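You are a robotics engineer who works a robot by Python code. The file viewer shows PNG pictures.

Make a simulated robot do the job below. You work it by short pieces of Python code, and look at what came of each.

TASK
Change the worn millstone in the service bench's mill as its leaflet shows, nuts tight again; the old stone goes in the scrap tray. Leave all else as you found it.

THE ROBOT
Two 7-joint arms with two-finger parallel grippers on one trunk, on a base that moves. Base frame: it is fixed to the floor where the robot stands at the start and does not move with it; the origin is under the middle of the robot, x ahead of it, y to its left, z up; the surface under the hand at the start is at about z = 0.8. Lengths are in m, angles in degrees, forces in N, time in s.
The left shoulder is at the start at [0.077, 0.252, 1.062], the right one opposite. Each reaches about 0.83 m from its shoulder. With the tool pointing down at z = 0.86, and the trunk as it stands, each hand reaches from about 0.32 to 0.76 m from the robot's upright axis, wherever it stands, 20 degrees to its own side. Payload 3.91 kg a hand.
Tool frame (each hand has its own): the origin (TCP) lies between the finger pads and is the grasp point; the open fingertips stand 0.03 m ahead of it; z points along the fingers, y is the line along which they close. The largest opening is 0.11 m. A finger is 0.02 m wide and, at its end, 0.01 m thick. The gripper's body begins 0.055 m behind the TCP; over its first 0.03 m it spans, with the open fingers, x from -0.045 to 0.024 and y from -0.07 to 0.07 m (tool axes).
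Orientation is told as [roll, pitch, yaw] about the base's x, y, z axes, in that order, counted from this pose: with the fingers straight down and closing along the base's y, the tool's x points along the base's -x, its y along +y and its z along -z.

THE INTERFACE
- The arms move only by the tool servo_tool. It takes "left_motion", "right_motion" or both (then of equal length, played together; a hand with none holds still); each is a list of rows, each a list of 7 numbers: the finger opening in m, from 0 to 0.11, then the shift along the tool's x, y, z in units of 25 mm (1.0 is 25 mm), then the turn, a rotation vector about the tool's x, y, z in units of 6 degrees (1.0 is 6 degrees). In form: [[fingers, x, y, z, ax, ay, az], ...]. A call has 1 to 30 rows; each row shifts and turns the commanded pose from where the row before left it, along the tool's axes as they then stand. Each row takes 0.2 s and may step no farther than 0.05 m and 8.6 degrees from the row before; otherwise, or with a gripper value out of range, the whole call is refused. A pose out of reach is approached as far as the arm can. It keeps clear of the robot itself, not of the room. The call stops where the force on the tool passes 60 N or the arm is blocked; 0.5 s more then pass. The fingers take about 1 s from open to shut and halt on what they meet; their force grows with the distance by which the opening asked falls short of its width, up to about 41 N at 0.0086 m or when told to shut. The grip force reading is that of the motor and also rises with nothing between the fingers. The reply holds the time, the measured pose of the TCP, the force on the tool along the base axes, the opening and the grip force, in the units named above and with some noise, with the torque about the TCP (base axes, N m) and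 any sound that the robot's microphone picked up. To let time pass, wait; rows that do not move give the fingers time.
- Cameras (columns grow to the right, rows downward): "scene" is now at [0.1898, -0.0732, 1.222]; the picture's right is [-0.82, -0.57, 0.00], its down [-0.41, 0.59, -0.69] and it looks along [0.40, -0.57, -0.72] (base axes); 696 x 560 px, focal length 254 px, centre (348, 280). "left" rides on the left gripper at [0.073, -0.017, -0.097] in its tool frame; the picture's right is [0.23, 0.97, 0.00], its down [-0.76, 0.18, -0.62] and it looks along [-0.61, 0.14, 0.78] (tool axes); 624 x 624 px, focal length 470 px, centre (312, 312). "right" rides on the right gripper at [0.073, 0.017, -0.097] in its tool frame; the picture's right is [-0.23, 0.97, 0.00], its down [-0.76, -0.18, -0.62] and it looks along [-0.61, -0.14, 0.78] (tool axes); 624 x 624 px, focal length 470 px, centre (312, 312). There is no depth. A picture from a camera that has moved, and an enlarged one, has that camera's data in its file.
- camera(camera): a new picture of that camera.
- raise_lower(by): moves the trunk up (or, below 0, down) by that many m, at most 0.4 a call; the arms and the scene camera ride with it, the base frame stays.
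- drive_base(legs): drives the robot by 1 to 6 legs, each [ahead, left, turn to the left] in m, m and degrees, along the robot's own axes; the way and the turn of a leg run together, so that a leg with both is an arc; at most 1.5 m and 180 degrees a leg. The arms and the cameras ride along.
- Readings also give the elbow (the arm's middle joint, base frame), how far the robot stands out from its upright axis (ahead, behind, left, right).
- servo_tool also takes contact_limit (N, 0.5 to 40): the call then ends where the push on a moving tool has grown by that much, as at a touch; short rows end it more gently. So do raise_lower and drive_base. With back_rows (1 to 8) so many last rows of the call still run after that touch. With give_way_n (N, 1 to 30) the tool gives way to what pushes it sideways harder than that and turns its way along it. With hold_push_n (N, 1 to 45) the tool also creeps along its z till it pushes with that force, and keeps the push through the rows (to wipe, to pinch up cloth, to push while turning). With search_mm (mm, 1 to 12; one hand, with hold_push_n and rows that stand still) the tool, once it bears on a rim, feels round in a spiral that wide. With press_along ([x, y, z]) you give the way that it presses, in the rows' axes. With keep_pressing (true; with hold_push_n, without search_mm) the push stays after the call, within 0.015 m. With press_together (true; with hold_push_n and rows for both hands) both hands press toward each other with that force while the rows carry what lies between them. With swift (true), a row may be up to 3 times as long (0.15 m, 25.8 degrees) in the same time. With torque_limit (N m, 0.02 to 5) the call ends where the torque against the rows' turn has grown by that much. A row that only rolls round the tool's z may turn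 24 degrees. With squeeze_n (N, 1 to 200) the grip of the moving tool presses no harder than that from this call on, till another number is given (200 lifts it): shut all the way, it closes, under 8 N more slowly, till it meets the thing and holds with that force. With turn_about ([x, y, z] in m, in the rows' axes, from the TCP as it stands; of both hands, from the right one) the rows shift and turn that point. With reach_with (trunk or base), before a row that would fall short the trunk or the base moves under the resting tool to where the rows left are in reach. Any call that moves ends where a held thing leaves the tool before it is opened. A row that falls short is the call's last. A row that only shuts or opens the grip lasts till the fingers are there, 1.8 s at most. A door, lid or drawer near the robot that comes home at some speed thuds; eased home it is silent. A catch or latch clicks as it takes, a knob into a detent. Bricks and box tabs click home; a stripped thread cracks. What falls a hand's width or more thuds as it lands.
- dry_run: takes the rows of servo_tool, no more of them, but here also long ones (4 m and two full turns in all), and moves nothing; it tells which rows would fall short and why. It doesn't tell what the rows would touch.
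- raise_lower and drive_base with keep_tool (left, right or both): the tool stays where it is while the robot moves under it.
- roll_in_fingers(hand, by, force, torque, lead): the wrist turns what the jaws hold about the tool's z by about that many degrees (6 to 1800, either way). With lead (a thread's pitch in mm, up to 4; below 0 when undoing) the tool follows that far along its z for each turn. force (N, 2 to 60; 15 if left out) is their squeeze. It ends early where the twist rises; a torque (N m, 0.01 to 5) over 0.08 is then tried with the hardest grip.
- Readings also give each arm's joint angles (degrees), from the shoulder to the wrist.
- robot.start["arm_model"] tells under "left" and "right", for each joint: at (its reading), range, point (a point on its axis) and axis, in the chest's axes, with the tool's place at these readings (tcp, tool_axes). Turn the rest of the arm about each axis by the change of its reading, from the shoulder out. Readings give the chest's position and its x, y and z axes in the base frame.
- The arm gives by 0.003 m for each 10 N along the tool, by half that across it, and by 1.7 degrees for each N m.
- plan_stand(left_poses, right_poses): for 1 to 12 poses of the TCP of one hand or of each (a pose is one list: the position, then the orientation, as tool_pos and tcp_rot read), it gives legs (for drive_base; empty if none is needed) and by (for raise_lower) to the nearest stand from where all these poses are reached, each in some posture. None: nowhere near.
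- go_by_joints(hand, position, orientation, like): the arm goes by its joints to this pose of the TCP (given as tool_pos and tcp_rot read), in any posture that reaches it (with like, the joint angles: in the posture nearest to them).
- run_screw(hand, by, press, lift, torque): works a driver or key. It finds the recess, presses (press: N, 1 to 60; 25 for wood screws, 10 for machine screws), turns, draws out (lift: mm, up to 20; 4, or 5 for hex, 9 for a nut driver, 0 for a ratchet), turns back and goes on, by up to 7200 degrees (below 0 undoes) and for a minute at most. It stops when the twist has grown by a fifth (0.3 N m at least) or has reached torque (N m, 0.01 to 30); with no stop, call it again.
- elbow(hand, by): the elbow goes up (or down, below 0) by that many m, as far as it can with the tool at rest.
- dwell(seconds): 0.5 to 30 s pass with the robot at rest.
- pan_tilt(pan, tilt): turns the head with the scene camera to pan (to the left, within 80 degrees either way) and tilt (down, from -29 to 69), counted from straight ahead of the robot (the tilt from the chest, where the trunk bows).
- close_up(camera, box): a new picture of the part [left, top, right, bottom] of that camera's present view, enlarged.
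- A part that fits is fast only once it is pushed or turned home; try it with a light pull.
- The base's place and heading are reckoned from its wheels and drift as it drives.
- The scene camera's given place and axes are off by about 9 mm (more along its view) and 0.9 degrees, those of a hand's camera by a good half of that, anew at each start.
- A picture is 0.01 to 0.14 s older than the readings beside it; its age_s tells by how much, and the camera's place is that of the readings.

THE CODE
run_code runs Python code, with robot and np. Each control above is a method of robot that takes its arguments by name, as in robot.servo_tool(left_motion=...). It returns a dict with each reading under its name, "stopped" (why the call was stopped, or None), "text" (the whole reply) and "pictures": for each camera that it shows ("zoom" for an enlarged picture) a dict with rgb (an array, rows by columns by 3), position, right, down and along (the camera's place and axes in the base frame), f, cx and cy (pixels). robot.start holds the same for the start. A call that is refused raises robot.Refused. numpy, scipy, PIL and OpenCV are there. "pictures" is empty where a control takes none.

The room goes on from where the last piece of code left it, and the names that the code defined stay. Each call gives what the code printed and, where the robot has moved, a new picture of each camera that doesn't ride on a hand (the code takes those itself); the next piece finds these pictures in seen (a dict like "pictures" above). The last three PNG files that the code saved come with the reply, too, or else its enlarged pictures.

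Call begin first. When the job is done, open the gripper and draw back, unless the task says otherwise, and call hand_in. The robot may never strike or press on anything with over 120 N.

Request:
begin()

```text
The code runs in /workdir/runs/start0.
t: 0.0
left_tool_pos: [0.4311, -0.0236, 1.0846]
left_tcp_rot: [-0.1, 0.1, 0.1]
left_force: [-0.3, -0.4, -0.9]
left_ft_torque: [-0.02, 0.0, -0.04]
left_width: 0.1097
left_gripper_force: 0.0
left_joint angles: [133.4, 4.6, -65.3, 89.4, 102.0, -115.2, 90.1]
left_elbow: [0.4007, 0.2507, 1.1385]
right_tool_pos: [0.3143, -0.3769, 1.1728]
right_tcp_rot: [0.0, -0.1, 0.0]
right_force: [-0.8, 0.2, -0.1]
right_ft_torque: [0.01, 0.01, -0.01]
right_width: 0.1102
right_gripper_force: 0.1
right_joint angles: [43.7, 122.6, 26.0, 113.3, 136.7, -106.6, 35.0]
right_elbow: [0.0652, -0.5259, 1.2529]
trunk travel left (down, up): [-0.325, 0.189]
robot x, y, heading: [0.0006, 0.0003, 0.0]
stands out: [0.489, 0.311, 0.321, 0.606]
chest position: [0.0597, 0.0005, 1.0732]
chest axes: [[0.8457, 0.0, -0.5337], [0.0, 1.0, 0.0], [0.5337, 0.0, 0.8457]]
head pan, tilt: [-55.1, 46.1]
at 0 s; pictures: scene
```

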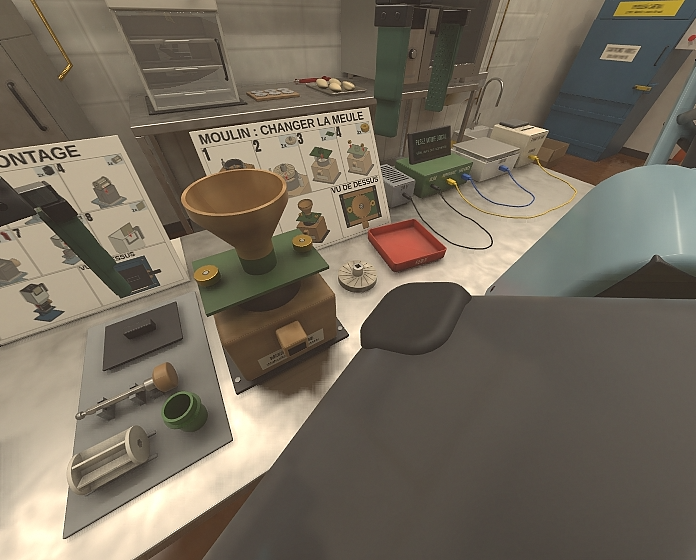

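```python
import numpy as np
from PIL import Image
print(robot.start.keys())
print(robot.start['arm_model'])
def save(p,name):
    Image.fromarray(np.asarray(p['rgb']).astype(np.uint8)).save(name)
r=robot.close_up(camera='scene',box=[180,100,400,270]); save(r['pictures']['zoom'],'a.png')
r=robot.close_up(camera='scene',box=[170,160,450,400]); save(r['pictures']['zoom'],'b.png')
print(r['text'])
r=robot.camera(camera='right'); save(r['pictures']['right'],'c.png')
```

```text
dict_keys(['stopped', 'text', 't', 'left_tool_pos', 'left_tcp_rot', 'left_force', 'left_ft_torque', 'left_width', 'left_gripper_force', 'left_joint angles', 'left_elbow', 'right_tool_pos', 'right_tcp_rot', 'right_force', 'right_ft_torque', 'right_width', 'right_gripper_force', 'right_joint angles', 'right_elbow', 'trunk travel left (down, up)', 'robot x, y, heading', 'stands out', 'chest position', 'chest axes', 'head pan, tilt', 'pictures', 'arm_model'])
{'left': {'at': [133.35, 4.57, -65.34, 89.45, 102.0, -115.17, 90.07], 'range': [[-66.0, 170.0], [-23.0, 147.0], [-147.0, 147.0], [2.0, 144.0], [-164.0, 164.0], [-115.0, 115.0], [-172.0, 172.0]], 'point': [[0.02, 0.182, 0.0], [0.02, 0.252, 0.0], [0.0924, 0.26, 0.0683], [0.2542, 0.2513, 0.2383], [0.2537, 0.165, 0.2941], [0.2064, -0.024, 0.3693], [0.2357, -0.024, 0.3227]], 'axis': [[0.0, -1.0, 0.0], [-0.6865, 0.0, 0.7271], [-0.7248, -0.0797, -0.6843], [0.6481, -0.4159, -0.638], [0.2267, 0.9051, -0.3597], [-0.8459, 0.0, -0.5333], [-0.5333, -0.0001, 0.8459]], 'slides': [False, False, False, False, False, False, False], 'tcp': [0.3077, -0.024, 0.2085], 'tool_axes': [[-0.8459, -0.0012, -0.5333], [-0.0011, 1.0, -0.0006], [0.5333, 0.0001, -0.8459]]}, 'right': {'at': [43.65, 122.6, 25.96, 113.28, 136.74, -106.63, 34.97], 'range': [[-66.0, 170.0], [-23.0, 147.0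], [-147.0, 147.0], [2.0, 144.0], [-164.0, 164.0], [-115.0, 115.0], [-172.0, 172.0]], 'point': [[0.02, -0.182, 0.0], [0.02, -0.252, 0.0], [-0.0171, -0.3361, 0.0389], [-0.0919, -0.5253, 0.1563], [-0.0472, -0.4917, 0.2426], [0.0594, -0.3769, 0.3807], [0.0888, -0.3769, 0.3342]], 'axis': [[0.0, -1.0, 0.0], [-0.7235, 0.0, -0.6903], [-0.3719, -0.8425, 0.3898], [-0.8396, 0.4843, 0.2458], [0.5106, 0.5496, 0.6612], [0.4845, -0.8192, 0.3067], [0.5344, -0.0004, -0.8452]], 'slides': [False, False, False, False, False, False, False], 'tcp': [0.161, -0.377, 0.2201], 'tool_axes': [[-0.8452, -0.0003, -0.5344], [-0.0001, 1.0, -0.0005], [0.5344, -0.0004, -0.8452]]}}
2.33 times; it has an f, cx and cy of its own
at 0 s; pictures: a.png, b.png, c.png
```

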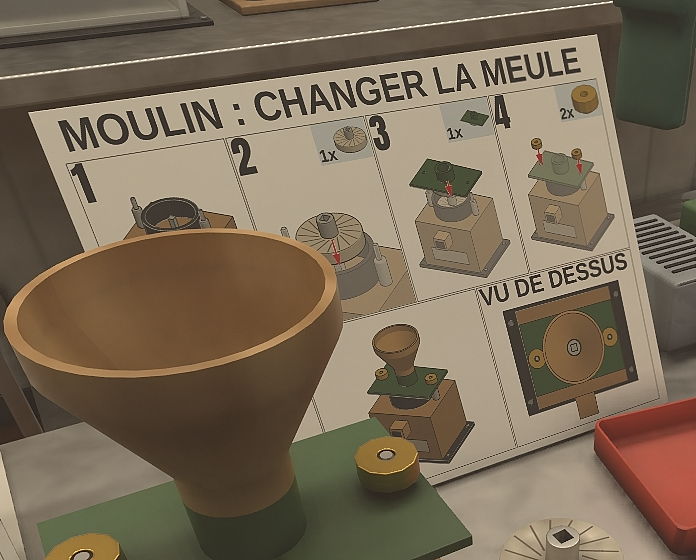

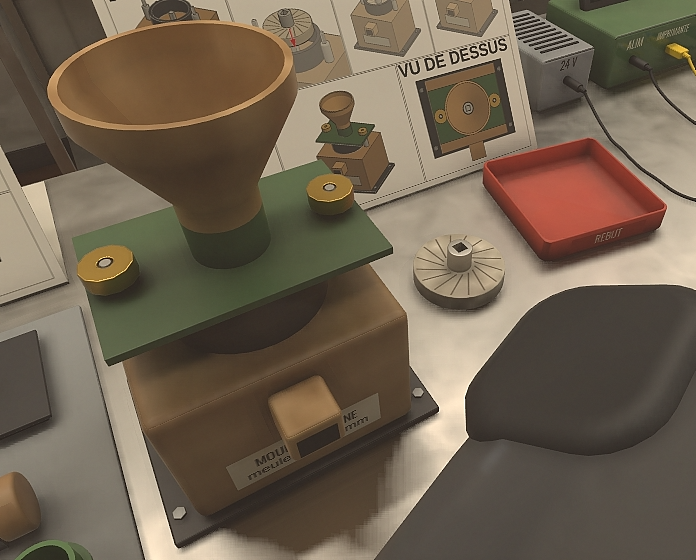

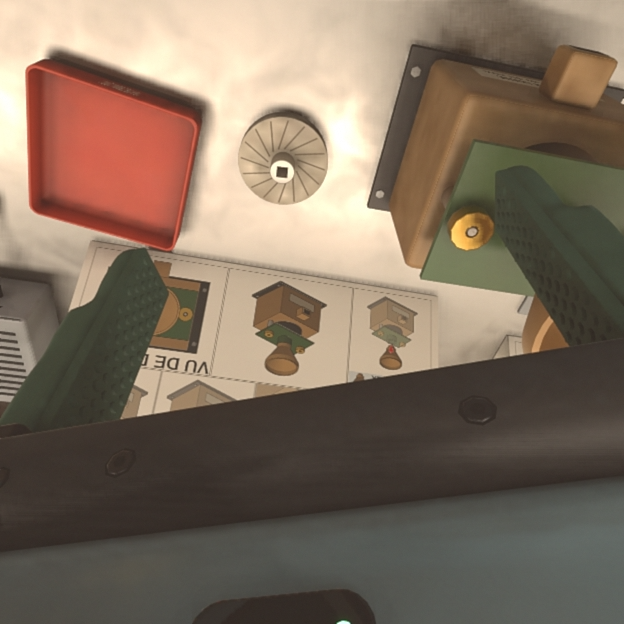

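```python
for k,v in robot.start['pictures']['scene'].items():
    if k!='rgb': print(k,v)
r=robot.close_up(camera='scene',box=[195,130,305,220]); save(r['pictures']['zoom'],'a.png')
r=robot.close_up(camera='scene',box=[280,110,390,250]); save(r['pictures']['zoom'],'b.png')
r=robot.camera(camera='left'); save(r['pictures']['left'],'c.png')
for k,v in r['pictures']['left'].items():
    if k!='rgb': print(k,v)
r=robot.camera(camera='right'); 
for k,v in r['pictures']['right'].items():
    if k!='rgb': print(k,v)
print(r.keys())
```

```text
position [ 0.1898 -0.0732  1.222 ]
right [-0.8204 -0.5718  0.    ]
down [-0.4122  0.5913 -0.6931]
along [ 0.3963 -0.5686 -0.7208]
f 253.5
cx 348.0
cy 280.0
age_s 0.035
position [ 0.3576 -0.0413  1.1825]
right [-2.284e-01  9.736e-01  5.000e-04]
down [0.7627 0.1785 0.6216]
along [ 0.6051  0.1424 -0.7833]
f 469.8
cx 312.0
cy 312.0
age_s 0.032
position [ 0.2397 -0.3611  1.2712]
right [2.246e-01 9.744e-01 3.000e-04]
down [ 0.762  -0.1758  0.6232]
along [ 0.6074 -0.1398 -0.7821]
f 469.8
cx 312.0
cy 312.0
age_s 0.023
dict_keys(['stopped', 'text', 'taken', 'pictures'])
at 0 s; pictures: a.png, b.png, c.png
```

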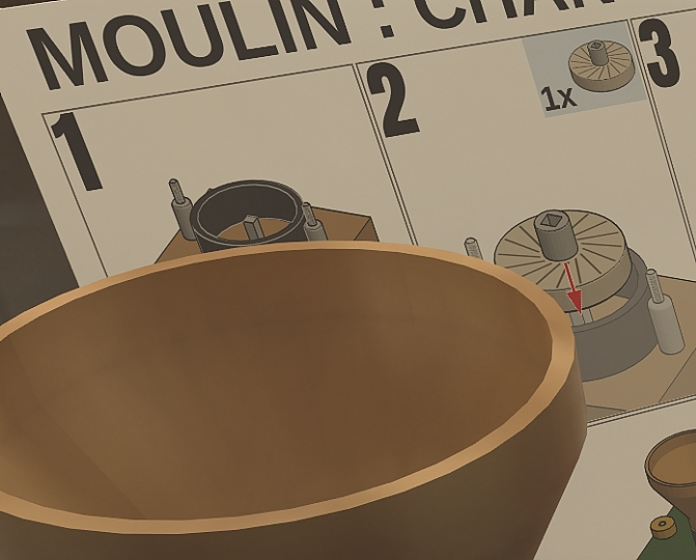

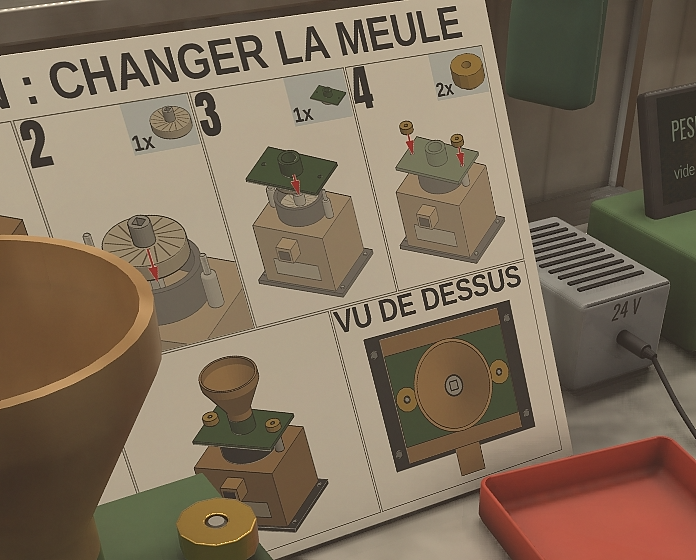

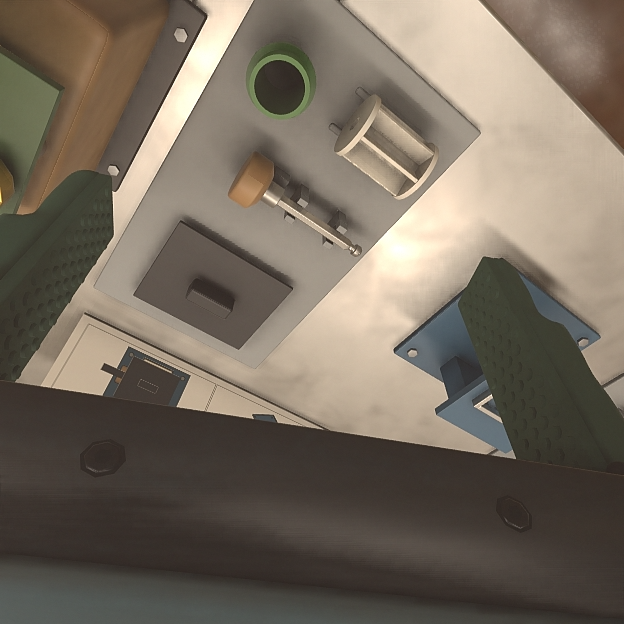

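```python
from scipy.spatial.transform import Rotation as Rot
import cv2
def ray(p,u,v):
    d=np.array(p['along'])+np.array(p['right'])*(u-p['cx'])/p['f']+np.array(p['down'])*(v-p['cy'])/p['f']
    return np.array(p['position'],float), d/np.linalg.norm(d)
def onz(p,u,v,z):
    o,d=ray(p,u,v); return o+d*(z-o[2])/d[2]
def tri(*obs):
    A=np.zeros((3,3));b=np.zeros(3);rs=[]
    for p,u,v in obs:
        o,d=ray(p,u,v);M=np.eye(3)-np.outer(d,d);A+=M;b+=M@o;rs.append((o,M))
    x=np.linalg.solve(A,b)
    return x,[round(float(np.linalg.norm(M@(x-o))),4) for o,M in rs]
def proj(p,X):
    d=np.array(X)-np.array(p['position']);z=d@p['along']
    return np.array([p['cx']+p['f']*(d@p['right'])/z,p['cy']+p['f']*(d@p['down'])/z])
np.set_printoptions(precision=4,suppress=True)
S0=robot.start['pictures']['scene']; R0=r['pictures']['right']
print('nutR',tri((S0,302,241),(R0,472,231)))
print('stone hub',tri((S0,355,266),(R0,282,172)))
print('base corner bolt',tri((S0,338.5,328.5),(R0,415,72)))
for n,(u,v) in dict(edge1=(130,558),edge2=(268,473),edge3=(490,288),edge4=(590,188),bl=(240,392),br=(348,335),tray1=(394,273),tray2=(445,257)).items():
    print(n,onz(S0,u,v,0.8))
print(onz(S0,205,273,0.95))
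```

```text
nutR (array([ 0.4217, -0.288 ,  0.9838]), [0.0031, 0.0031])
stone hub (array([ 0.4124, -0.4284,  0.8289]), [0.0052, 0.0052])
base corner bolt (array([ 0.3588, -0.2895,  0.7974]), [0.004, 0.004])
edge1 [0.375  0.0897 0.8   ]
edge2 [ 0.3052 -0.0522  0.8   ]
edge3 [ 0.1465 -0.5677  0.8   ]
edge4 [-0.0236 -1.2684  0.8   ]
bl [ 0.4214 -0.0994  0.8   ]
br [ 0.3384 -0.2865  0.8   ]
tray1 [ 0.3455 -0.4874  0.8   ]
tray2 [ 0.2666 -0.6127  0.8   ]
[ 0.5272 -0.1749  0.95  ]
at 0 s; pictures: none, as the robot has not moved
```

```python
r=robot.pan_tilt(pan=-20,tilt=20)
print(r['text'])
print(r['pictures'].keys())
```

```text
t: 1.4
left_tool_pos: [0.4311, -0.0236, 1.0846]
left_tcp_rot: [-0.1, 0.1, 0.1]
left_force: [0.6, 0.0, 0.0]
left_ft_torque: [-0.01, 0.02, 0.01]
left_width: 0.1097
left_gripper_force: 0.1
left_joint angles: [133.4, 4.6, -65.3, 89.4, 102.0, -115.2, 90.1]
left_elbow: [0.4007, 0.2507, 1.1385]
right_tool_pos: [0.3143, -0.3769, 1.1728]
right_tcp_rot: [0.0, -0.1, 0.0]
right_force: [-0.1, 0.4, -0.2]
right_ft_torque: [-0.02, -0.02, 0.01]
right_width: 0.1102
right_gripper_force: 0.0
right_joint angles: [43.7, 122.6, 26.0, 113.3, 136.7, -106.6, 35.0]
right_elbow: [0.0652, -0.5259, 1.2529]
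trunk travel left (down, up): [-0.325, 0.189]
robot x, y, heading: [0.0006, 0.0003, 0.0]
stands out: [0.489, 0.311, 0.321, 0.606]
chest position: [0.0597, 0.0005, 1.0732]
chest axes: [[0.8457, 0.0, -0.5337], [0.0, 1.0, 0.0], [0.5337, 0.0, 0.8457]]
head pan, tilt: [-19.9, 19.9]
dict_keys([])
at 1 s; pictures: scene
```

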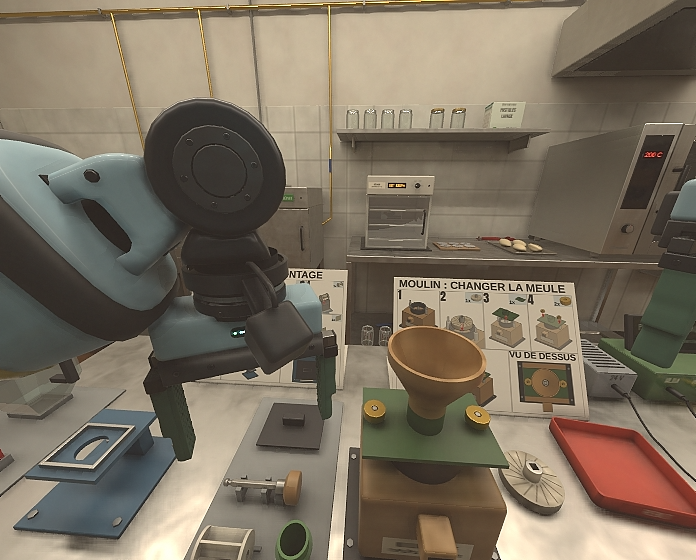

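```python
S1=seen['scene']
for k,v in S1.items():
    if k!='rgb': print(k,v)
r=robot.close_up(camera='scene',box=[388,272,498,360]); save(r['pictures']['zoom'],'a.png')
r=robot.close_up(camera='scene',box=[478,272,598,420]); save(r['pictures']['zoom'],'b.png')
r=robot.close_up(camera='scene',box=[345,320,545,490]); save(r['pictures']['zoom'],'c.png'); Z1=r['pictures']['zoom']
```

```text
position [ 0.2376 -0.0358  1.2673]
right [-0.3407 -0.9402  0.    ]
down [-0.3202  0.116  -0.9402]
along [ 0.884  -0.3203 -0.3406]
f 253.5
cx 348.0
cy 280.0
age_s 0.039
at 1 s; pictures: a.png, b.png, c.png
```

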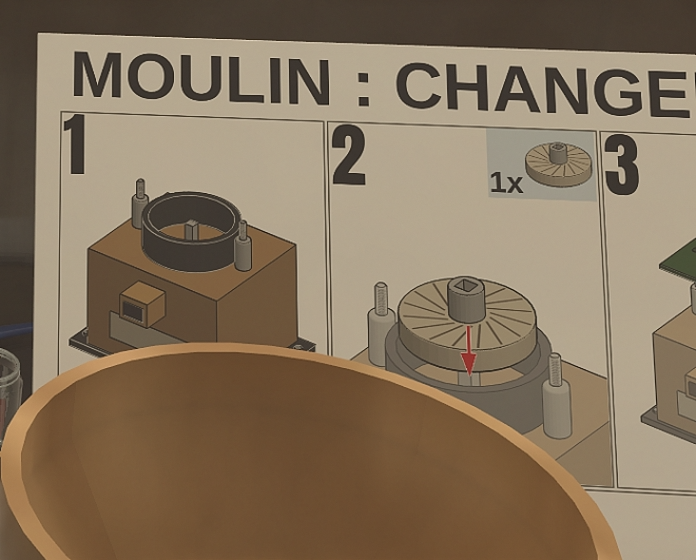

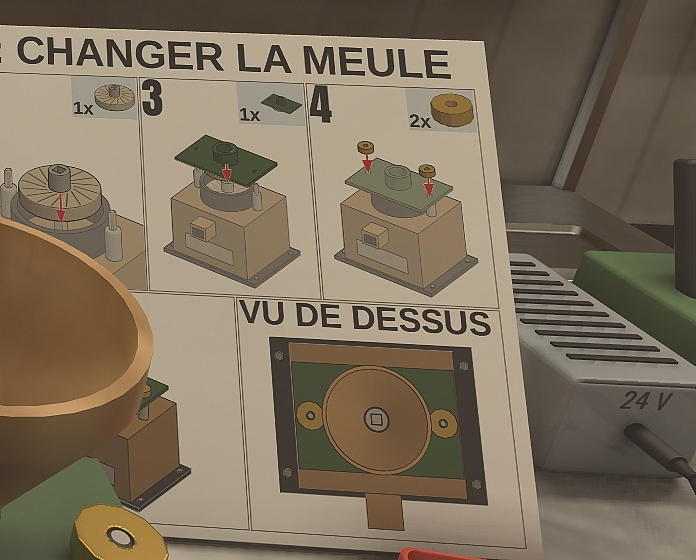

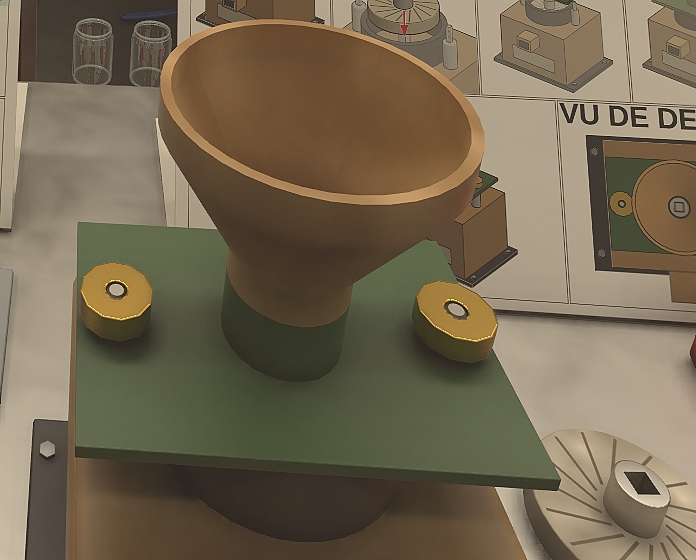

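```python
RB=np.diag([-1.,1,-1])
def Rof(rpy): return Rot.from_euler('xyz',rpy,degrees=True).as_matrix()@RB
def rpyof(R): return Rot.from_matrix(R@RB.T).as_euler('xyz',degrees=True)
ST={'last':r}
ST['last']=robot.dwell(seconds=0.5)
W={'left':0.11,'right':0.11}
def upd(r):
    if 'right_tool_pos' in r: ST['last']=r
    return r
def pose(h='right'):
    r=ST['last']; return np.array(r[h+'_tool_pos'],float),Rof(r[h+'_tcp_rot'])
def brief(r,h='right'):
    ex=[l for l in r['text'].split('\n') if not any(l.startswith(k) for k in ('t:','left_','right_','trunk travel','robot x','stands out','chest ','head pan'))]
    print('t',r['t'],h,'p',r[h+'_tool_pos'],'rot',r[h+'_tcp_rot'],'F',r[h+'_force'],'T',r[h+'_ft_torque'],'w',r[h+'_width'],'gf',r[h+'_gripper_force'],'stop',r['stopped'],ex)
def mkrows(p0,R0,p1,R1,w,step=0.03,astep=7.5,n=None):
    rv=Rot.from_matrix(R0.T@R1).as_rotvec()
    if n is None: n=max(1,int(np.ceil(max(np.linalg.norm(p1-p0)/step,np.degrees(np.linalg.norm(rv))/astep))))
    rows=[];R=R0.copy();dR=Rot.from_rotvec(rv/n).as_matrix()
    for i in range(n):
        d=R.T@((p1-p0)/n)
        rows.append([float(w)]+[float(x) for x in d/0.025]+[float(x) for x in np.degrees(rv/n)/6])
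        R=R@dR
    return rows
def servo(h,rows,quiet=False,**kw):
    r=upd(robot.servo_tool(**{h+'_motion':rows},**kw)); W[h]=rows[-1][0]
    if not quiet: brief(r,h)
    return r
def move(h,p=None,rpy=None,w=None,step=0.03,astep=7.5,quiet=False,R=None,tail=0,**kw):
    p0,R0=pose(h)
    p1=p0 if p is None else np.array(p,float)
    R1=R if R is not None else (R0 if rpy is None else Rof(rpy))
    w=W[h] if w is None else w
    rows=mkrows(p0,R0,p1,R1,w,step,astep)+[[w,0,0,0,0,0,0]]*tail
    while rows:
        r=servo(h,rows[:30],quiet=quiet or len(rows)>30,**kw); rows=rows[30:]
        if r['stopped']:
            if quiet or rows: brief(r,h)
            break
    return r
def rel(h,d,w=None,step=0.03,tail=0,quiet=False,**kw):
    p0,R0=pose(h); w=W[h] if w is None else w
    rows=mkrows(p0,R0,p0+np.array(d,float),R0,w,step)+[[w,0,0,0,0,0,0]]*tail
    return servo(h,rows,quiet=quiet,**kw)
def dry(h,p,rpy):
    p0,R0=pose(h); rows=mkrows(p0,R0,np.array(p,float),Rof(rpy),W[h])
    r=robot.dry_run(**{h+'_motion':rows}); print(p,rpy,r['text']); return r
def cam(c,name=None):
    p=robot.camera(camera=c)['pictures'][c]
    if name: save(p,name)
    return p
def zoom(c,box,name=None):
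    p=robot.close_up(camera=c,box=[int(b) for b in box])['pictures']['zoom']
    if name: save(p,name)
    return p
print('nutR',tri((S0,302,241),(R0,472,231),(Z1,457,310)))
print('nutL',tri((S0,205,273),(Z1,116,290)), onz(Z1,116,290,0.984),onz(S0,205,273,0.984))
for uv in [(78,222),(76,446),(559,480),(440,240)]: print(onz(Z1,*uv,0.968))
dry('right',[0.46,-0.225,1.2],[0,0,-22])
dry('right',[0.42,-0.288,0.98],[0,0,-22])
dry('right',[0.42,-0.288,1.1],[0,0,68])
dry('right',[0.42,-0.288,1.1],[0,0,-112])
dry('right',[0.42,-0.42,0.83],[0,0,-22])
```

```text
nutR (array([ 0.4216, -0.2879,  0.9833]), [0.0035, 0.0027, 0.0009])
nutL (array([ 0.4612, -0.1541,  1.0025]), [0.0012, 0.0012]) [ 0.4761 -0.1609  0.984 ] [ 0.4851 -0.1622  0.984 ]
[ 0.5325 -0.1682  0.968 ]
[ 0.4318 -0.1244  0.968 ]
[ 0.3635 -0.2779  0.968 ]
[ 0.4637 -0.3244  0.968 ]
[0.46, -0.225, 1.2] [0, 0, -22] every row is in reach
[0.42, -0.288, 0.98] [0, 0, -22] every row is in reach
[0.42, -0.288, 1.1] [0, 0, 68] every row is in reach
[0.42, -0.288, 1.1] [0, 0, -112] every row is in reach
[0.42, -0.42, 0.83] [0, 0, -22] every row is in reach
at 2 s; pictures: scene
```

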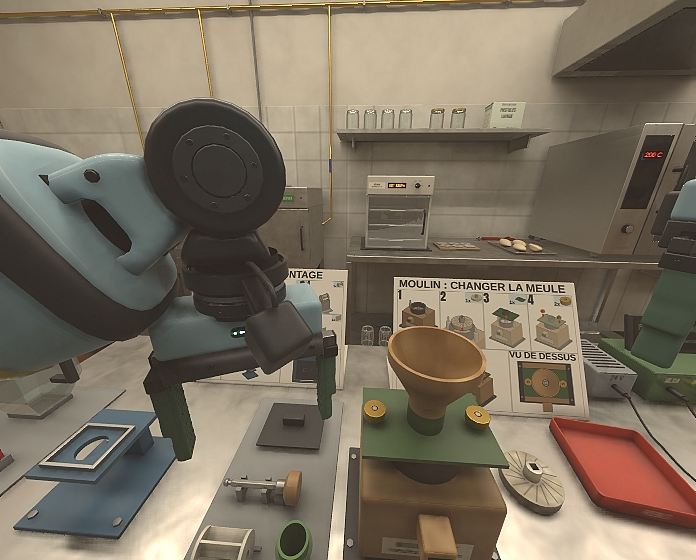

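```python
move('left',[0.45,0.14,1.12],[0,0,0])
move('right',[0.38,-0.36,1.2],[0,0,-22])
V1=cam('right','a.png')
move('right',[0.42,-0.22,1.22],[0,0,-22])
V2=cam('right','b.png')
print(ST['last']['right_joint angles'],ST['last']['right_elbow'])
```

```text
t 3.6 left p [0.4509, 0.1396, 1.1206] rot [-0.2, 0.1, 0.0] F [0.0, 0.0, -0.1] T [-0.02, -0.01, -0.02] w 0.1097 gf 0.1 stop None ["left joints allow a turn about the tool's z of: [240.0, -110.0]"]
t 4.6 right p [0.379, -0.3596, 1.1998] rot [-0.1, -0.2, -22.0] F [-0.4, -0.7, -0.7] T [0.02, 0.03, 0.01] w 0.1102 gf 0.1 stop None ["right joints allow a turn about the tool's z of: [130.0, -230.0]"]
t 6.1 right p [0.4205, -0.22, 1.2214] rot [0.2, 0.5, -22.0] F [0.2, 0.1, 1.0] T [0.04, 0.0, 0.01] w 0.1102 gf 0.0 stop None ["right joints allow a turn about the tool's z of: [100.0, -250.0]"]
[8.8, 145.0, 58.3, 91.1, 141.3, -103.0, 68.6] [0.2067, -0.4235, 1.3189]
at 6 s; pictures: scene, a.png, b.png
```

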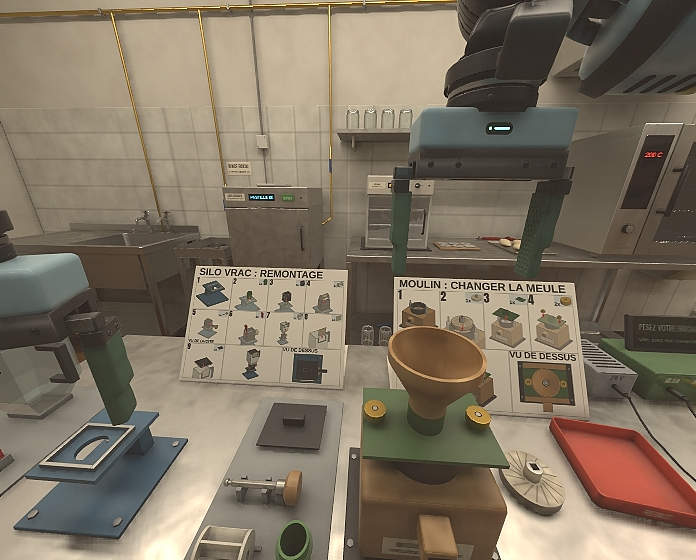

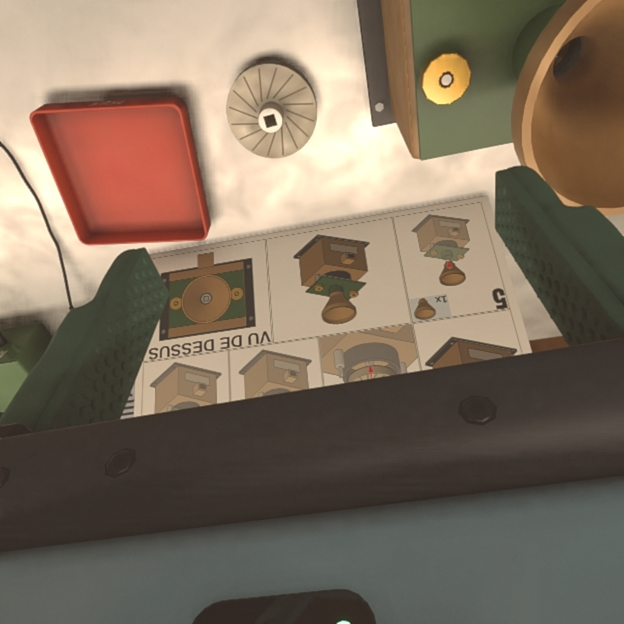

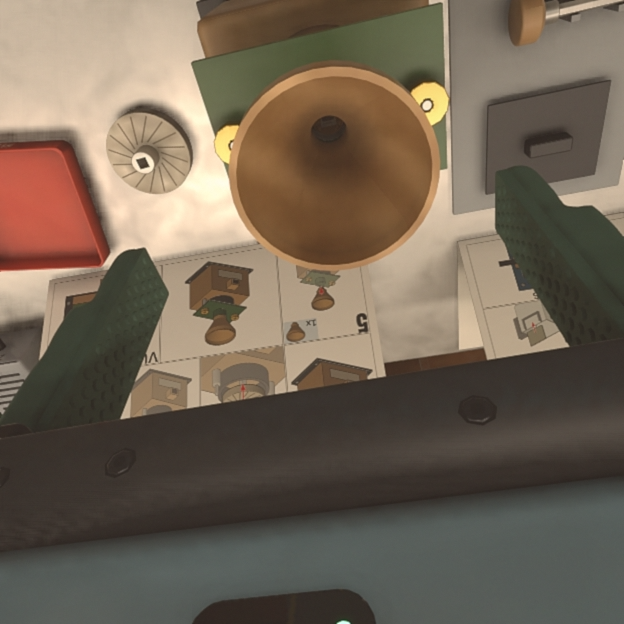

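```python
def rot180(p,name): Image.fromarray(np.asarray(p['rgb']).astype(np.uint8)[::-1,::-1]).save(name)
z=zoom('right',[170,230,390,410]); rot180(z,'a.png')
move('right',[0.36,-0.26,1.2],[0,0,-22])
V3=cam('right','b.png')
move('right',[0.36,-0.18,1.2],[0,0,-22])
V4=cam('right','c.png')
```

```text
t 7.1 right p [0.3604, -0.2611, 1.2007] rot [-0.1, -0.6, -21.9] F [0.1, -0.7, 0.8] T [0.01, 0.01, -0.01] w 0.1102 gf 0.1 stop None ["right joints allow a turn about the tool's z of: [110.0, -250.0]"]
t 8.2 right p [0.3598, -0.1798, 1.2003] rot [-0.2, 0.3, -22.0] F [0.1, -0.2, 0.3] T [0.01, -0.06, 0.04] w 0.1102 gf 0.1 stop None ["right joints allow a turn about the tool's z of: [90.0, -270.0]"]
at 8 s; pictures: scene, a.png, b.png, c.png
```

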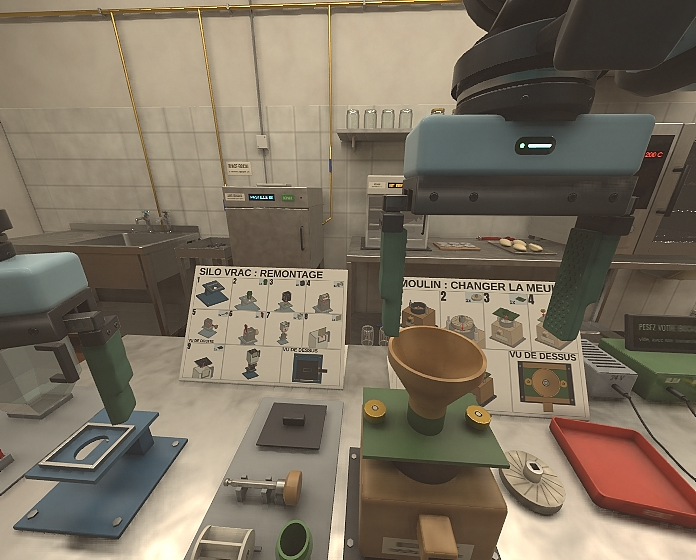

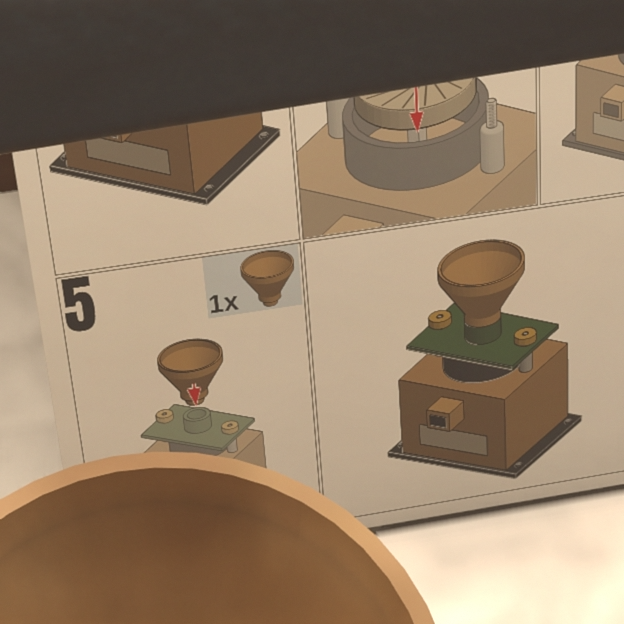

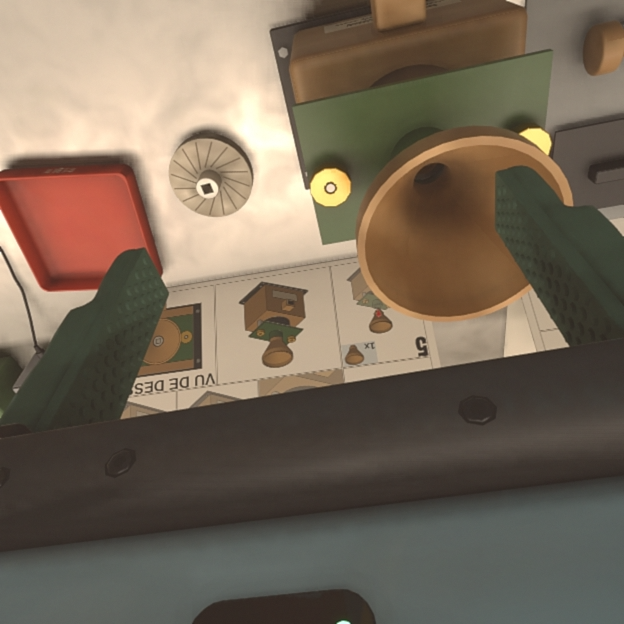

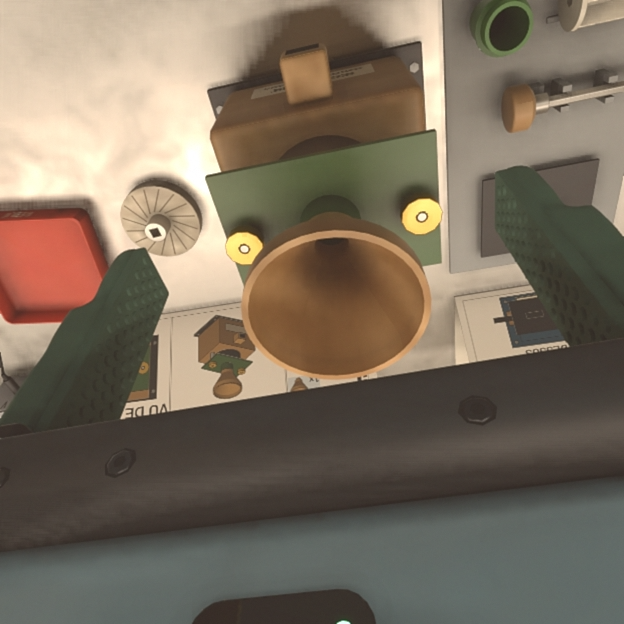

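```python
VIEWS={}
def view(name,h='right',fn=None):
    upd(robot.dwell(seconds=0.5))
    p=cam(h,fn); p['tp'],p['tR']=pose(h); VIEWS[name]=p; return p
move('right',[0.40,-0.34,1.19],[0,0,30]); V5=view('V5',fn='a.png')
move('right',[0.42,-0.38,1.19],[0,0,75]); V6=view('V6',fn='b.png')
move('right',[0.43,-0.22,1.19],[0,0,-85]); V7=view('V7',fn='c.png')
print(ST['last']['right_joint angles'],ST['last']['right_elbow'])
```

```text
t 10.1 right p [0.4001, -0.3389, 1.1885] rot [0.4, 0.0, 29.9] F [-0.1, 0.4, -0.6] T [-0.02, -0.04, -0.02] w 0.1102 gf 0.0 stop None ["right joints allow a turn about the tool's z of: [180.0, -180.0]"]
t 12.5 right p [0.4193, -0.3797, 1.19] rot [-0.3, 0.0, 75.0] F [-0.6, -0.7, -0.8] T [-0.03, 0.02, 0.0] w 0.1102 gf 0.0 stop None ["right joints allow a turn about the tool's z of: [230.0, -130.0]"]
t 17.8 right p [0.4293, -0.2205, 1.1907] rot [0.1, -0.1, -85.2] F [0.1, -0.3, -0.4] T [-0.01, 0.01, -0.01] w 0.1102 gf 0.0 stop None ["right joints allow a turn about the tool's z of: [40.0, -320.0]"]
[6.1, 143.3, 58.6, 95.3, 138.2, -99.3, 133.2] [0.2154, -0.4331, 1.3042]
at 18 s; pictures: scene, a.png, b.png, c.png
```

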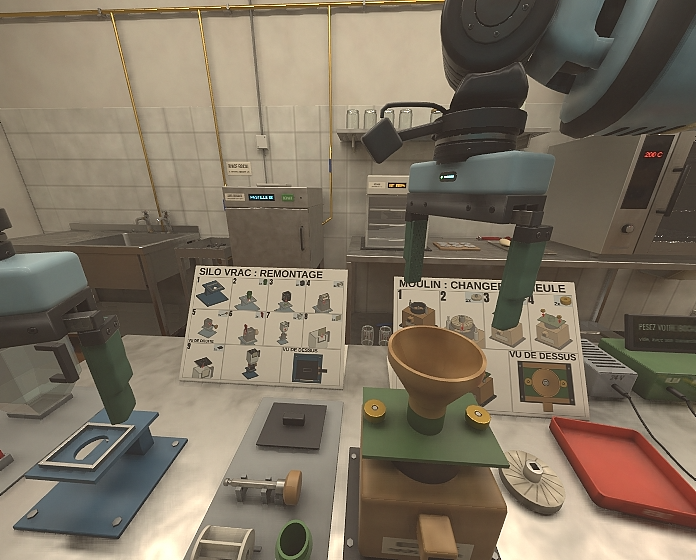

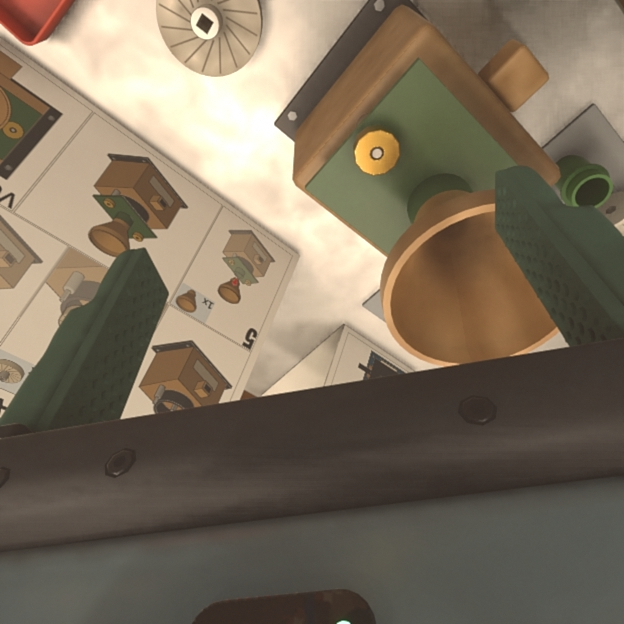

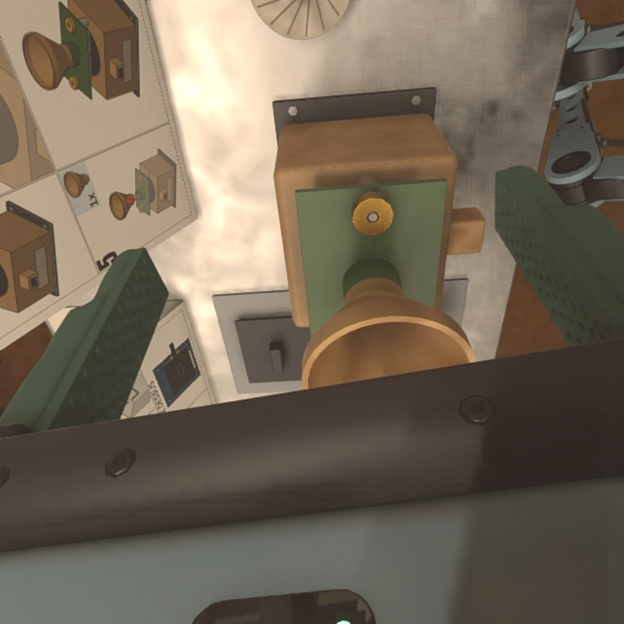

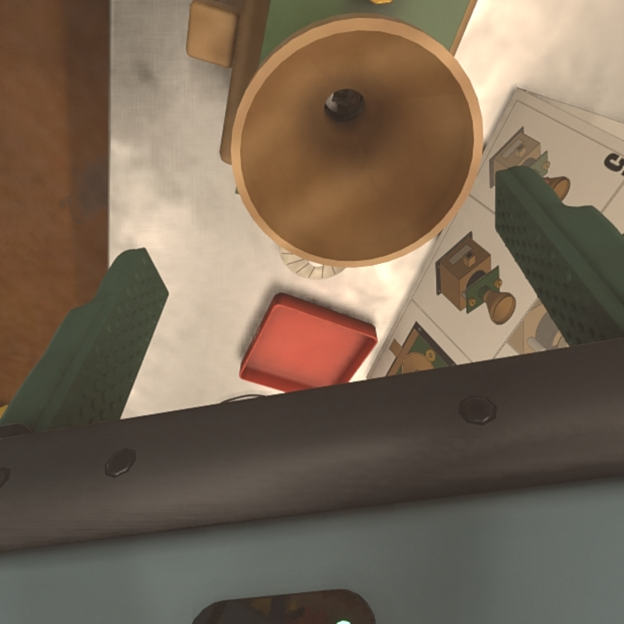

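```python
move('right',[0.41,-0.35,1.17],[0,0,-100]); V8=view('V8',fn='a.png')
move('right',[0.42,-0.12,1.19],[0,0,-75]); V9=view('V9',fn='b.png')
for n,v in dict(R0=R0,V1=V1,V2=V2,V3=V3,V4=V4).items(): VIEWS[n]=v
# nominal mount
p=V8; Rc=np.array([p['right'],p['down'],p['along']]).T
print(p['tR'].T@(np.array(p['position'])-p['tp']), p['tR'].T@Rc)
p=V9; Rc=np.array([p['right'],p['down'],p['along']]).T
print(p['tR'].T@(np.array(p['position'])-p['tp']), p['tR'].T@Rc)
```

```text
t 19.7 right p [0.4097, -0.351, 1.1701] rot [0.1, 0.0, -99.9] F [-0.5, -0.1, 0.2] T [0.03, 0.0, 0.0] w 0.1102 gf 0.1 stop None ["right joints allow a turn about the tool's z of: [50.0, -310.0]"]
t 22.5 right p [0.4182, -0.1512, 1.1885] rot [0.1, 0.7, -78.6] F [-0.4, 0.1, -0.6] T [0.0, 0.0, 0.04] w 0.1102 gf 0.1 stop None ['right hand out of reach, approached as far as the arm can: row 8 (row 8: joint 2 at its end (1 is at the shoulder); short by 0.031 m and 4.0 degrees)', "right joints allow a turn about the tool's z of: [20.0, -320.0]"]
[ 0.0727  0.0159 -0.0984] [[-0.2258 -0.7617 -0.6072]
 [ 0.9742 -0.1766 -0.1407]
 [ 0.0001 -0.6234  0.7819]]
[ 0.0736  0.0159 -0.0973] [[-0.2275 -0.7611 -0.6074]
 [ 0.9739 -0.1777 -0.1421]
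 [ 0.0001 -0.6238  0.7815]]
at 23 s; pictures: scene, a.png, b.png
```

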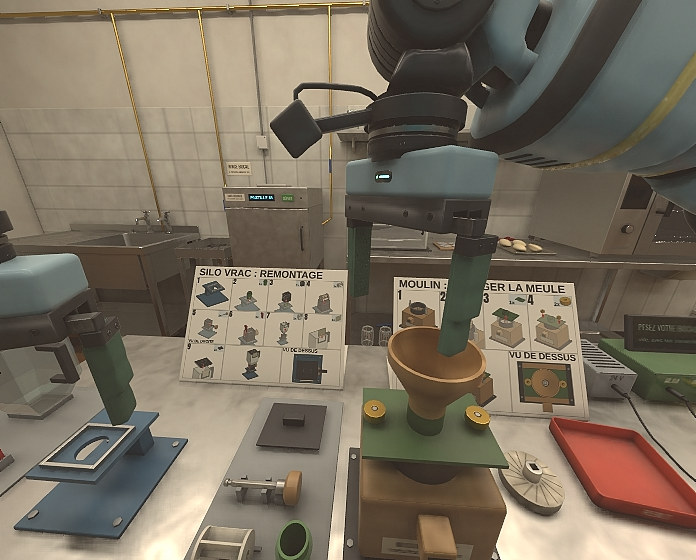

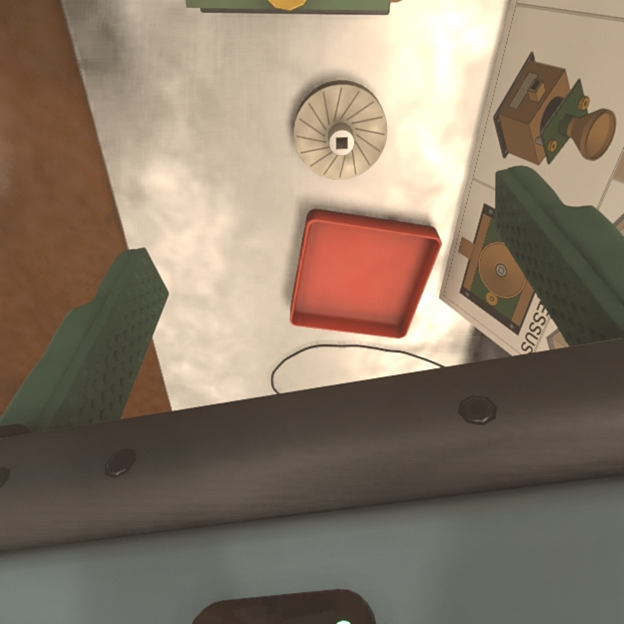

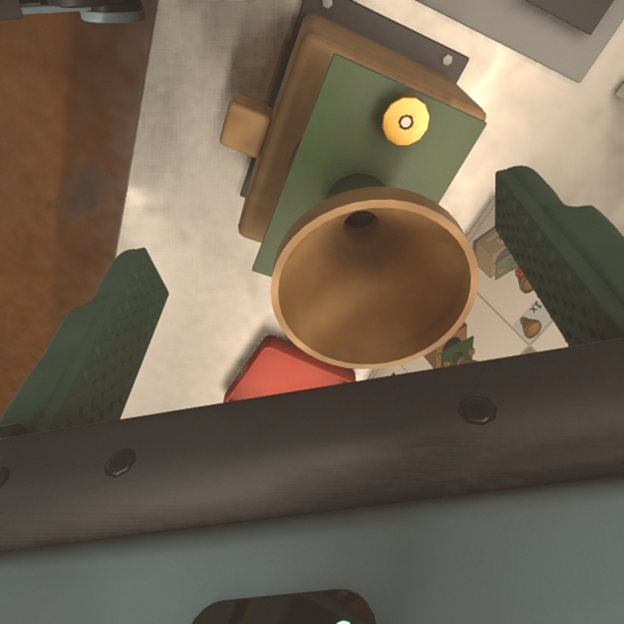

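```python
from scipy.optimize import least_squares
OBS={
'R0':dict(nR=(472,231),st=(282,172),bFR=(415,72),bBR=(380,194)),
'V1':dict(nR=(446.5,79.5),st=(269.5,120.5),bBR=(379,107)),
'V2':dict(nL=(427,105),st=(142.5,162.5)),
'V3':dict(nR=(330,187.5),st=(207,188),bFR=(283,52)),
'V4':dict(nR=(244,248.5),nL=(421.5,216.5),st=(154.5,232),bFL=(414.5,67)),
'V5':dict(nR=(377,153),st=(204.5,23),bBR=(292.5,116),bFR=(380,5)),
'V6':dict(nR=(372.5,217),bBR=(293,111),bFR=(416,100.5)),
'V8':dict(st=(341.5,143)),
'V9':dict(nL=(405.5,121.5),bBL=(447.5,60),bFL=(327.5,3)),
}
def refine(p,u,v,kind):
    g=np.asarray(p['rgb']).astype(float)
    K=6
    R=9
    x0,y0=int(round(u))-R,int(round(v))-R
    pad=np.pad(g,((20,20),(20,20),(0,0)),mode='edge')
    c=pad[y0+20:y0+20+2*R+1,x0+20:x0+20+2*R+1]
    c=cv2.resize(c,None,fx=K,fy=K,interpolation=cv2.INTER_CUBIC)
    L=c.mean(2) if kind!='n' else c[...,2]
    cy,cx=int((v-y0+0.5)*K),int((u-x0+0.5)*K)
    sub=L[cy-5*K:cy+5*K,cx-5*K:cx+5*K]
    if kind=='s': th=(np.percentile(sub,5)+np.percentile(L,90))/2; m=L<th
    elif kind=='n': th=(L[cy,cx]+np.percentile(L[cy-8*K:cy+8*K,cx-8*K:cx+8*K],10))/2+5; m=L>th
    else: th=(L[cy,cx]+np.percentile(L,30))/2; m=L>th
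    n,lab=cv2.connectedComponents(m.astype(np.uint8)); mm=lab==lab[cy,cx]
    ys,xs=np.nonzero(mm)
    out=c.copy(); e=cv2.morphologyEx(mm.astype(np.uint8),cv2.MORPH_GRADIENT,np.ones((2,2),np.uint8))>0; out[e]=[255,0,0]
    return ((xs.mean()+0.5)/K+x0,(ys.mean()+0.5)/K+y0),np.clip(out,0,255).astype(np.uint8)
tiles=[];OB2={}
for vn,o in OBS.items():
    OB2[vn]={}
    for k,(u,v) in o.items():
        uv,t=refine(VIEWS[vn],u,v,k[0]); OB2[vn][k]=uv; tiles.append(t); print(vn,k,np.round(np.array(uv)-(u,v),1),end='; ')
while len(tiles)%7: tiles.append(np.zeros_like(tiles[0]))
Image.fromarray(np.vstack([np.hstack(tiles[i:i+7]) for i in range(0,len(tiles),7)])).save('a.png')
```

```text
R0 nR [0.2 1.1]; R0 st [0.1 0.3]; R0 bFR [ 0.6 -0. ]; R0 bBR [-0.2  0.4]; V1 nR [-0.   0.5]; V1 st [0.8 0.4]; V1 bBR [0.3 0.4]; V2 nL [0.1 0.5]; V2 st [0.3 0.7]; V3 nR [0.6 0.6]; V3 st [0.2 0.8]; V3 bFR [0.  0.7]; V4 nR [0.5 0.6]; V4 nL [0.6 0.6]; V4 st [0.9 0.8]; V4 bFL [-0.1  0.8]; V5 nR [0.1 0.5]; V5 st [0.2 0.7]; V5 bBR [-0.3  0. ]; V5 bFR [-0.6 -1.2]; V6 nR [0.5 0.3]; V6 bBR [-0.3 -0.1]; V6 bFR [ 0.3 -0.2]; V8 st [0.3 0.1]; V9 nL [0.6 0.7]; V9 bBL [0.3 0. ]; V9 bFL [ 0.1 -2.5];
at 23 s; pictures: a.png
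```

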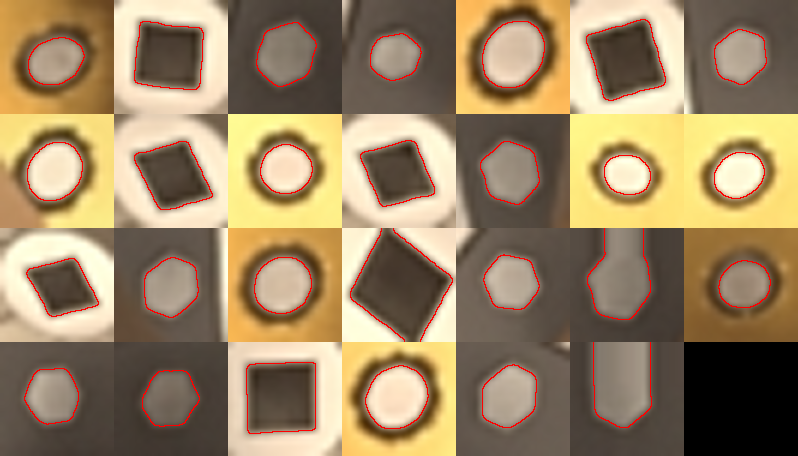

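```python
OB2['V5'].pop('bFR'); OB2['V9'].pop('bFL')
def camR(p):
    M=np.array([p['right'],p['down'],p['along']]).T; U,_,Vt=np.linalg.svd(M); return U@Vt
def corr(p,c):
    Rc=camR(p); q=dict(p); q['position']=np.array(p['position'])+Rc@c[:3]
    R2=Rc@Rot.from_rotvec(c[3:6]).as_matrix(); q['right'],q['down'],q['along']=R2.T; return q
def ba(OB,VIEWS,verbose=True):
    names=sorted({k for o in OB.values() for k in o}); X0=[]
    for k in names:
        ob=[(VIEWS[v],*o[k]) for v,o in OB.items() if k in o]
        X0.append(tri(*ob)[0] if len(ob)>1 else onz(*ob[0],0.81))
    vs=list(OB)
    def res(x):
        c=x[:6];X=x[6:6+3*len(names)].reshape(-1,3);E=x[6+3*len(names):].reshape(-1,6);out=[]
        for i,v in enumerate(vs):
            q=corr(corr(VIEWS[v],c),E[i])
            for k,uv in OB[v].items(): out+=list((proj(q,X[names.index(k)])-uv)/0.3)
        out+=list(c[:3]/0.004)+list(c[3:]/0.008)
        out+=list((E[:,:3]/0.0005).ravel())+list((E[:,3:]/0.0015).ravel())
        out+=list((X-np.array(X0)).ravel()/0.1)
        return np.array(out)
    s=least_squares(res,np.r_[np.zeros(6),np.ravel(X0),np.zeros(6*len(vs))])
    cov=np.linalg.inv(s.jac.T@s.jac);sd=np.sqrt(np.diag(cov))
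    X=s.x[6:6+3*len(names)].reshape(-1,3)
    if verbose:
        print('cost',s.cost,'c',s.x[:6],'sd',sd[:6])
        for i,k in enumerate(names): print(k,X[i],X0[i],sd[6+3*i:9+3*i])
    return s.x[:6],dict(zip(names,X))
CR,P=ba(OB2,VIEWS)
d=P['nL']-P['nR'];print(np.linalg.norm(d),np.degrees(np.arctan2(d[1],d[0]))-90,(P['nL']+P['nR'])/2)
```

```text
cost 5.152367789144787 c [-0.0027 -0.0013 -0.0014 -0.001   0.0036  0.0012] sd [0.0008 0.0026 0.0032 0.0025 0.0026 0.0029]
bBL [ 0.5386 -0.1602  0.8094] [ 0.5396 -0.1619  0.81  ] [0.0242 0.0172 0.0955]
bBR [ 0.4643 -0.3387  0.8002] [ 0.4635 -0.3385  0.8059] [0.0007 0.0005 0.005 ]
bFL [ 0.4279 -0.1138  0.8097] [ 0.4291 -0.1142  0.81  ] [0.0262 0.0046 0.0964]
bFR [ 0.353  -0.2907  0.8012] [ 0.3543 -0.29    0.8032] [0.0006 0.0006 0.0048]
nL [ 0.4741 -0.1636  0.9811] [ 0.4747 -0.1638  0.9836] [0.0008 0.0006 0.0045]
nR [ 0.4199 -0.2889  0.9809] [ 0.4206 -0.2881  0.9827] [0.0004 0.0004 0.0042]
st [ 0.4055 -0.4294  0.8304] [ 0.4064 -0.4287  0.8325] [0.0006 0.0007 0.0047]
0.1365254791122844 -23.40463864491514 [ 0.447  -0.2262  0.981 ]
at 23 s; pictures: none, as the robot has not moved
```

```python
def C(p): return corr(p,CR)
VC={k:C(v) for k,v in VIEWS.items()}
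def fitcircle(obs,x0):
    def res(x):
        return np.array([np.linalg.norm(onz(p,u,v,x[2])[:2]-x[:2])-x[3] for p,u,v in obs])*1000
    s=least_squares(res,x0); return s.x,np.round(s.fun,1)
obs=[(VC['V2'],*uv) for uv in [(229.5,170),(440,165),(335,269.5),(335,66)]]+[(VC['V4'],*uv) for uv in [(242,305),(431,298),(337,379),(337,230)]]+[(VC['V7'],*uv) for uv in [(232,145),(483,135),(358,267)]]+[(VC['V9'],*uv) for uv in [(272,285),(478,280),(372,368),(378,199)]]+[(VC['V3'],*uv) for uv in [(357,242),(443,321)]]
print(fitcircle(obs,[0.447,-0.226,1.09,0.05]))
print('cover FR',tri((VC['V2'],192,62),(VC['V3'],292,104),(VC['V4'],206,177),(VC['V5'],418,60),(VC['V6'],446,181)))
print('cover FL',tri((VC['V2'],443,4),(VC['V3'],552,50),(VC['V4'],436,130),(VC['V9'],335,55)))
print('cover BR',tri((VC['V1'],421,159),(VC['V3'],323,244),(VC['V5'],305,188),(VC['V6'],296,191)))
print('cover BL',tri((VC['V2'],447,168),(VC['V4'],441,263),(VC['V9'],486,125)))
for n,uv in dict(a=(308,210),b=(441,235),c=(404,337),d=(290,322)).items(): print('tray',onz(VC['V8'],*uv,0.812))
for uv in [(62,0),(128,250),(172,410)]: print('edge',onz(VC['V8'],*uv,0.79))
for uv in [(517,0),(440,298)]: print('leaflet',onz(VC['V8'],*uv,0.79))
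print('leaflet',onz(VC['V1'],487,196,0.79), 'wire',onz(VC['V8'],272,378,0.79),onz(VC['V8'],330,345,0.79))
print('stone',fitcircle([(VC['V8'],*uv) for uv in [(294,133),(387,130),(340,179),(340,85)]]+[(VC['V1'],*uv) for uv in [(227,112),(317,110),(272,158),(270,64)]]+[(VC['V2'],*uv) for uv in [(106,148),(153,193)]],[0.4055,-0.429,0.81,0.04]))
```

```text
(array([ 0.4472, -0.2264,  1.0779,  0.056 ]), array([ 0.4, -0.3, -1.2,  1. ,  0. ,  0. ,  0.1,  0.3, -0.7,  0.6,  1.1,
       -0.6, -0.1, -0.1,  0. , -0.8,  0.3]))
cover FR (array([ 0.3632, -0.281 ,  0.9624]), [0.0009, 0.0008, 0.0004, 0.0007, 0.0008])
cover FL (array([ 0.4299, -0.1272,  0.9647]), [0.0004, 0.0007, 0.001, 0.001])
cover BR (array([ 0.4644, -0.325 ,  0.9621]), [0.0009, 0.0012, 0.0004, 0.0007])
cover BL (array([ 0.5294, -0.1712,  0.9658]), [0.0008, 0.0001, 0.0009])
tray [ 0.3464 -0.4876  0.812 ]
tray [ 0.4698 -0.5725  0.812 ]
tray [ 0.3909 -0.7026  0.812 ]
tray [ 0.2647 -0.6213  0.812 ]
edge [ 0.2259 -0.2369  0.79  ]
edge [ 0.1267 -0.4624  0.79  ]
edge [ 0.0124 -0.7289  0.79  ]
leaflet [ 0.5833 -0.3871  0.79  ]
leaflet [ 0.4494 -0.6764  0.79  ]
leaflet [ 0.6248 -0.2869  0.79  ] wire [ 0.1877 -0.7251  0.79  ] [ 0.2902 -0.6972  0.79  ]
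stone (array([ 0.4054, -0.4301,  0.8056,  0.045 ]), array([ 0.3, -0.1, -0.7,  0.2,  0.2,  0.2,  1.3, -0.9,  0.9, -1.4]))
at 23 s; pictures: none, as the robot has not moved
```

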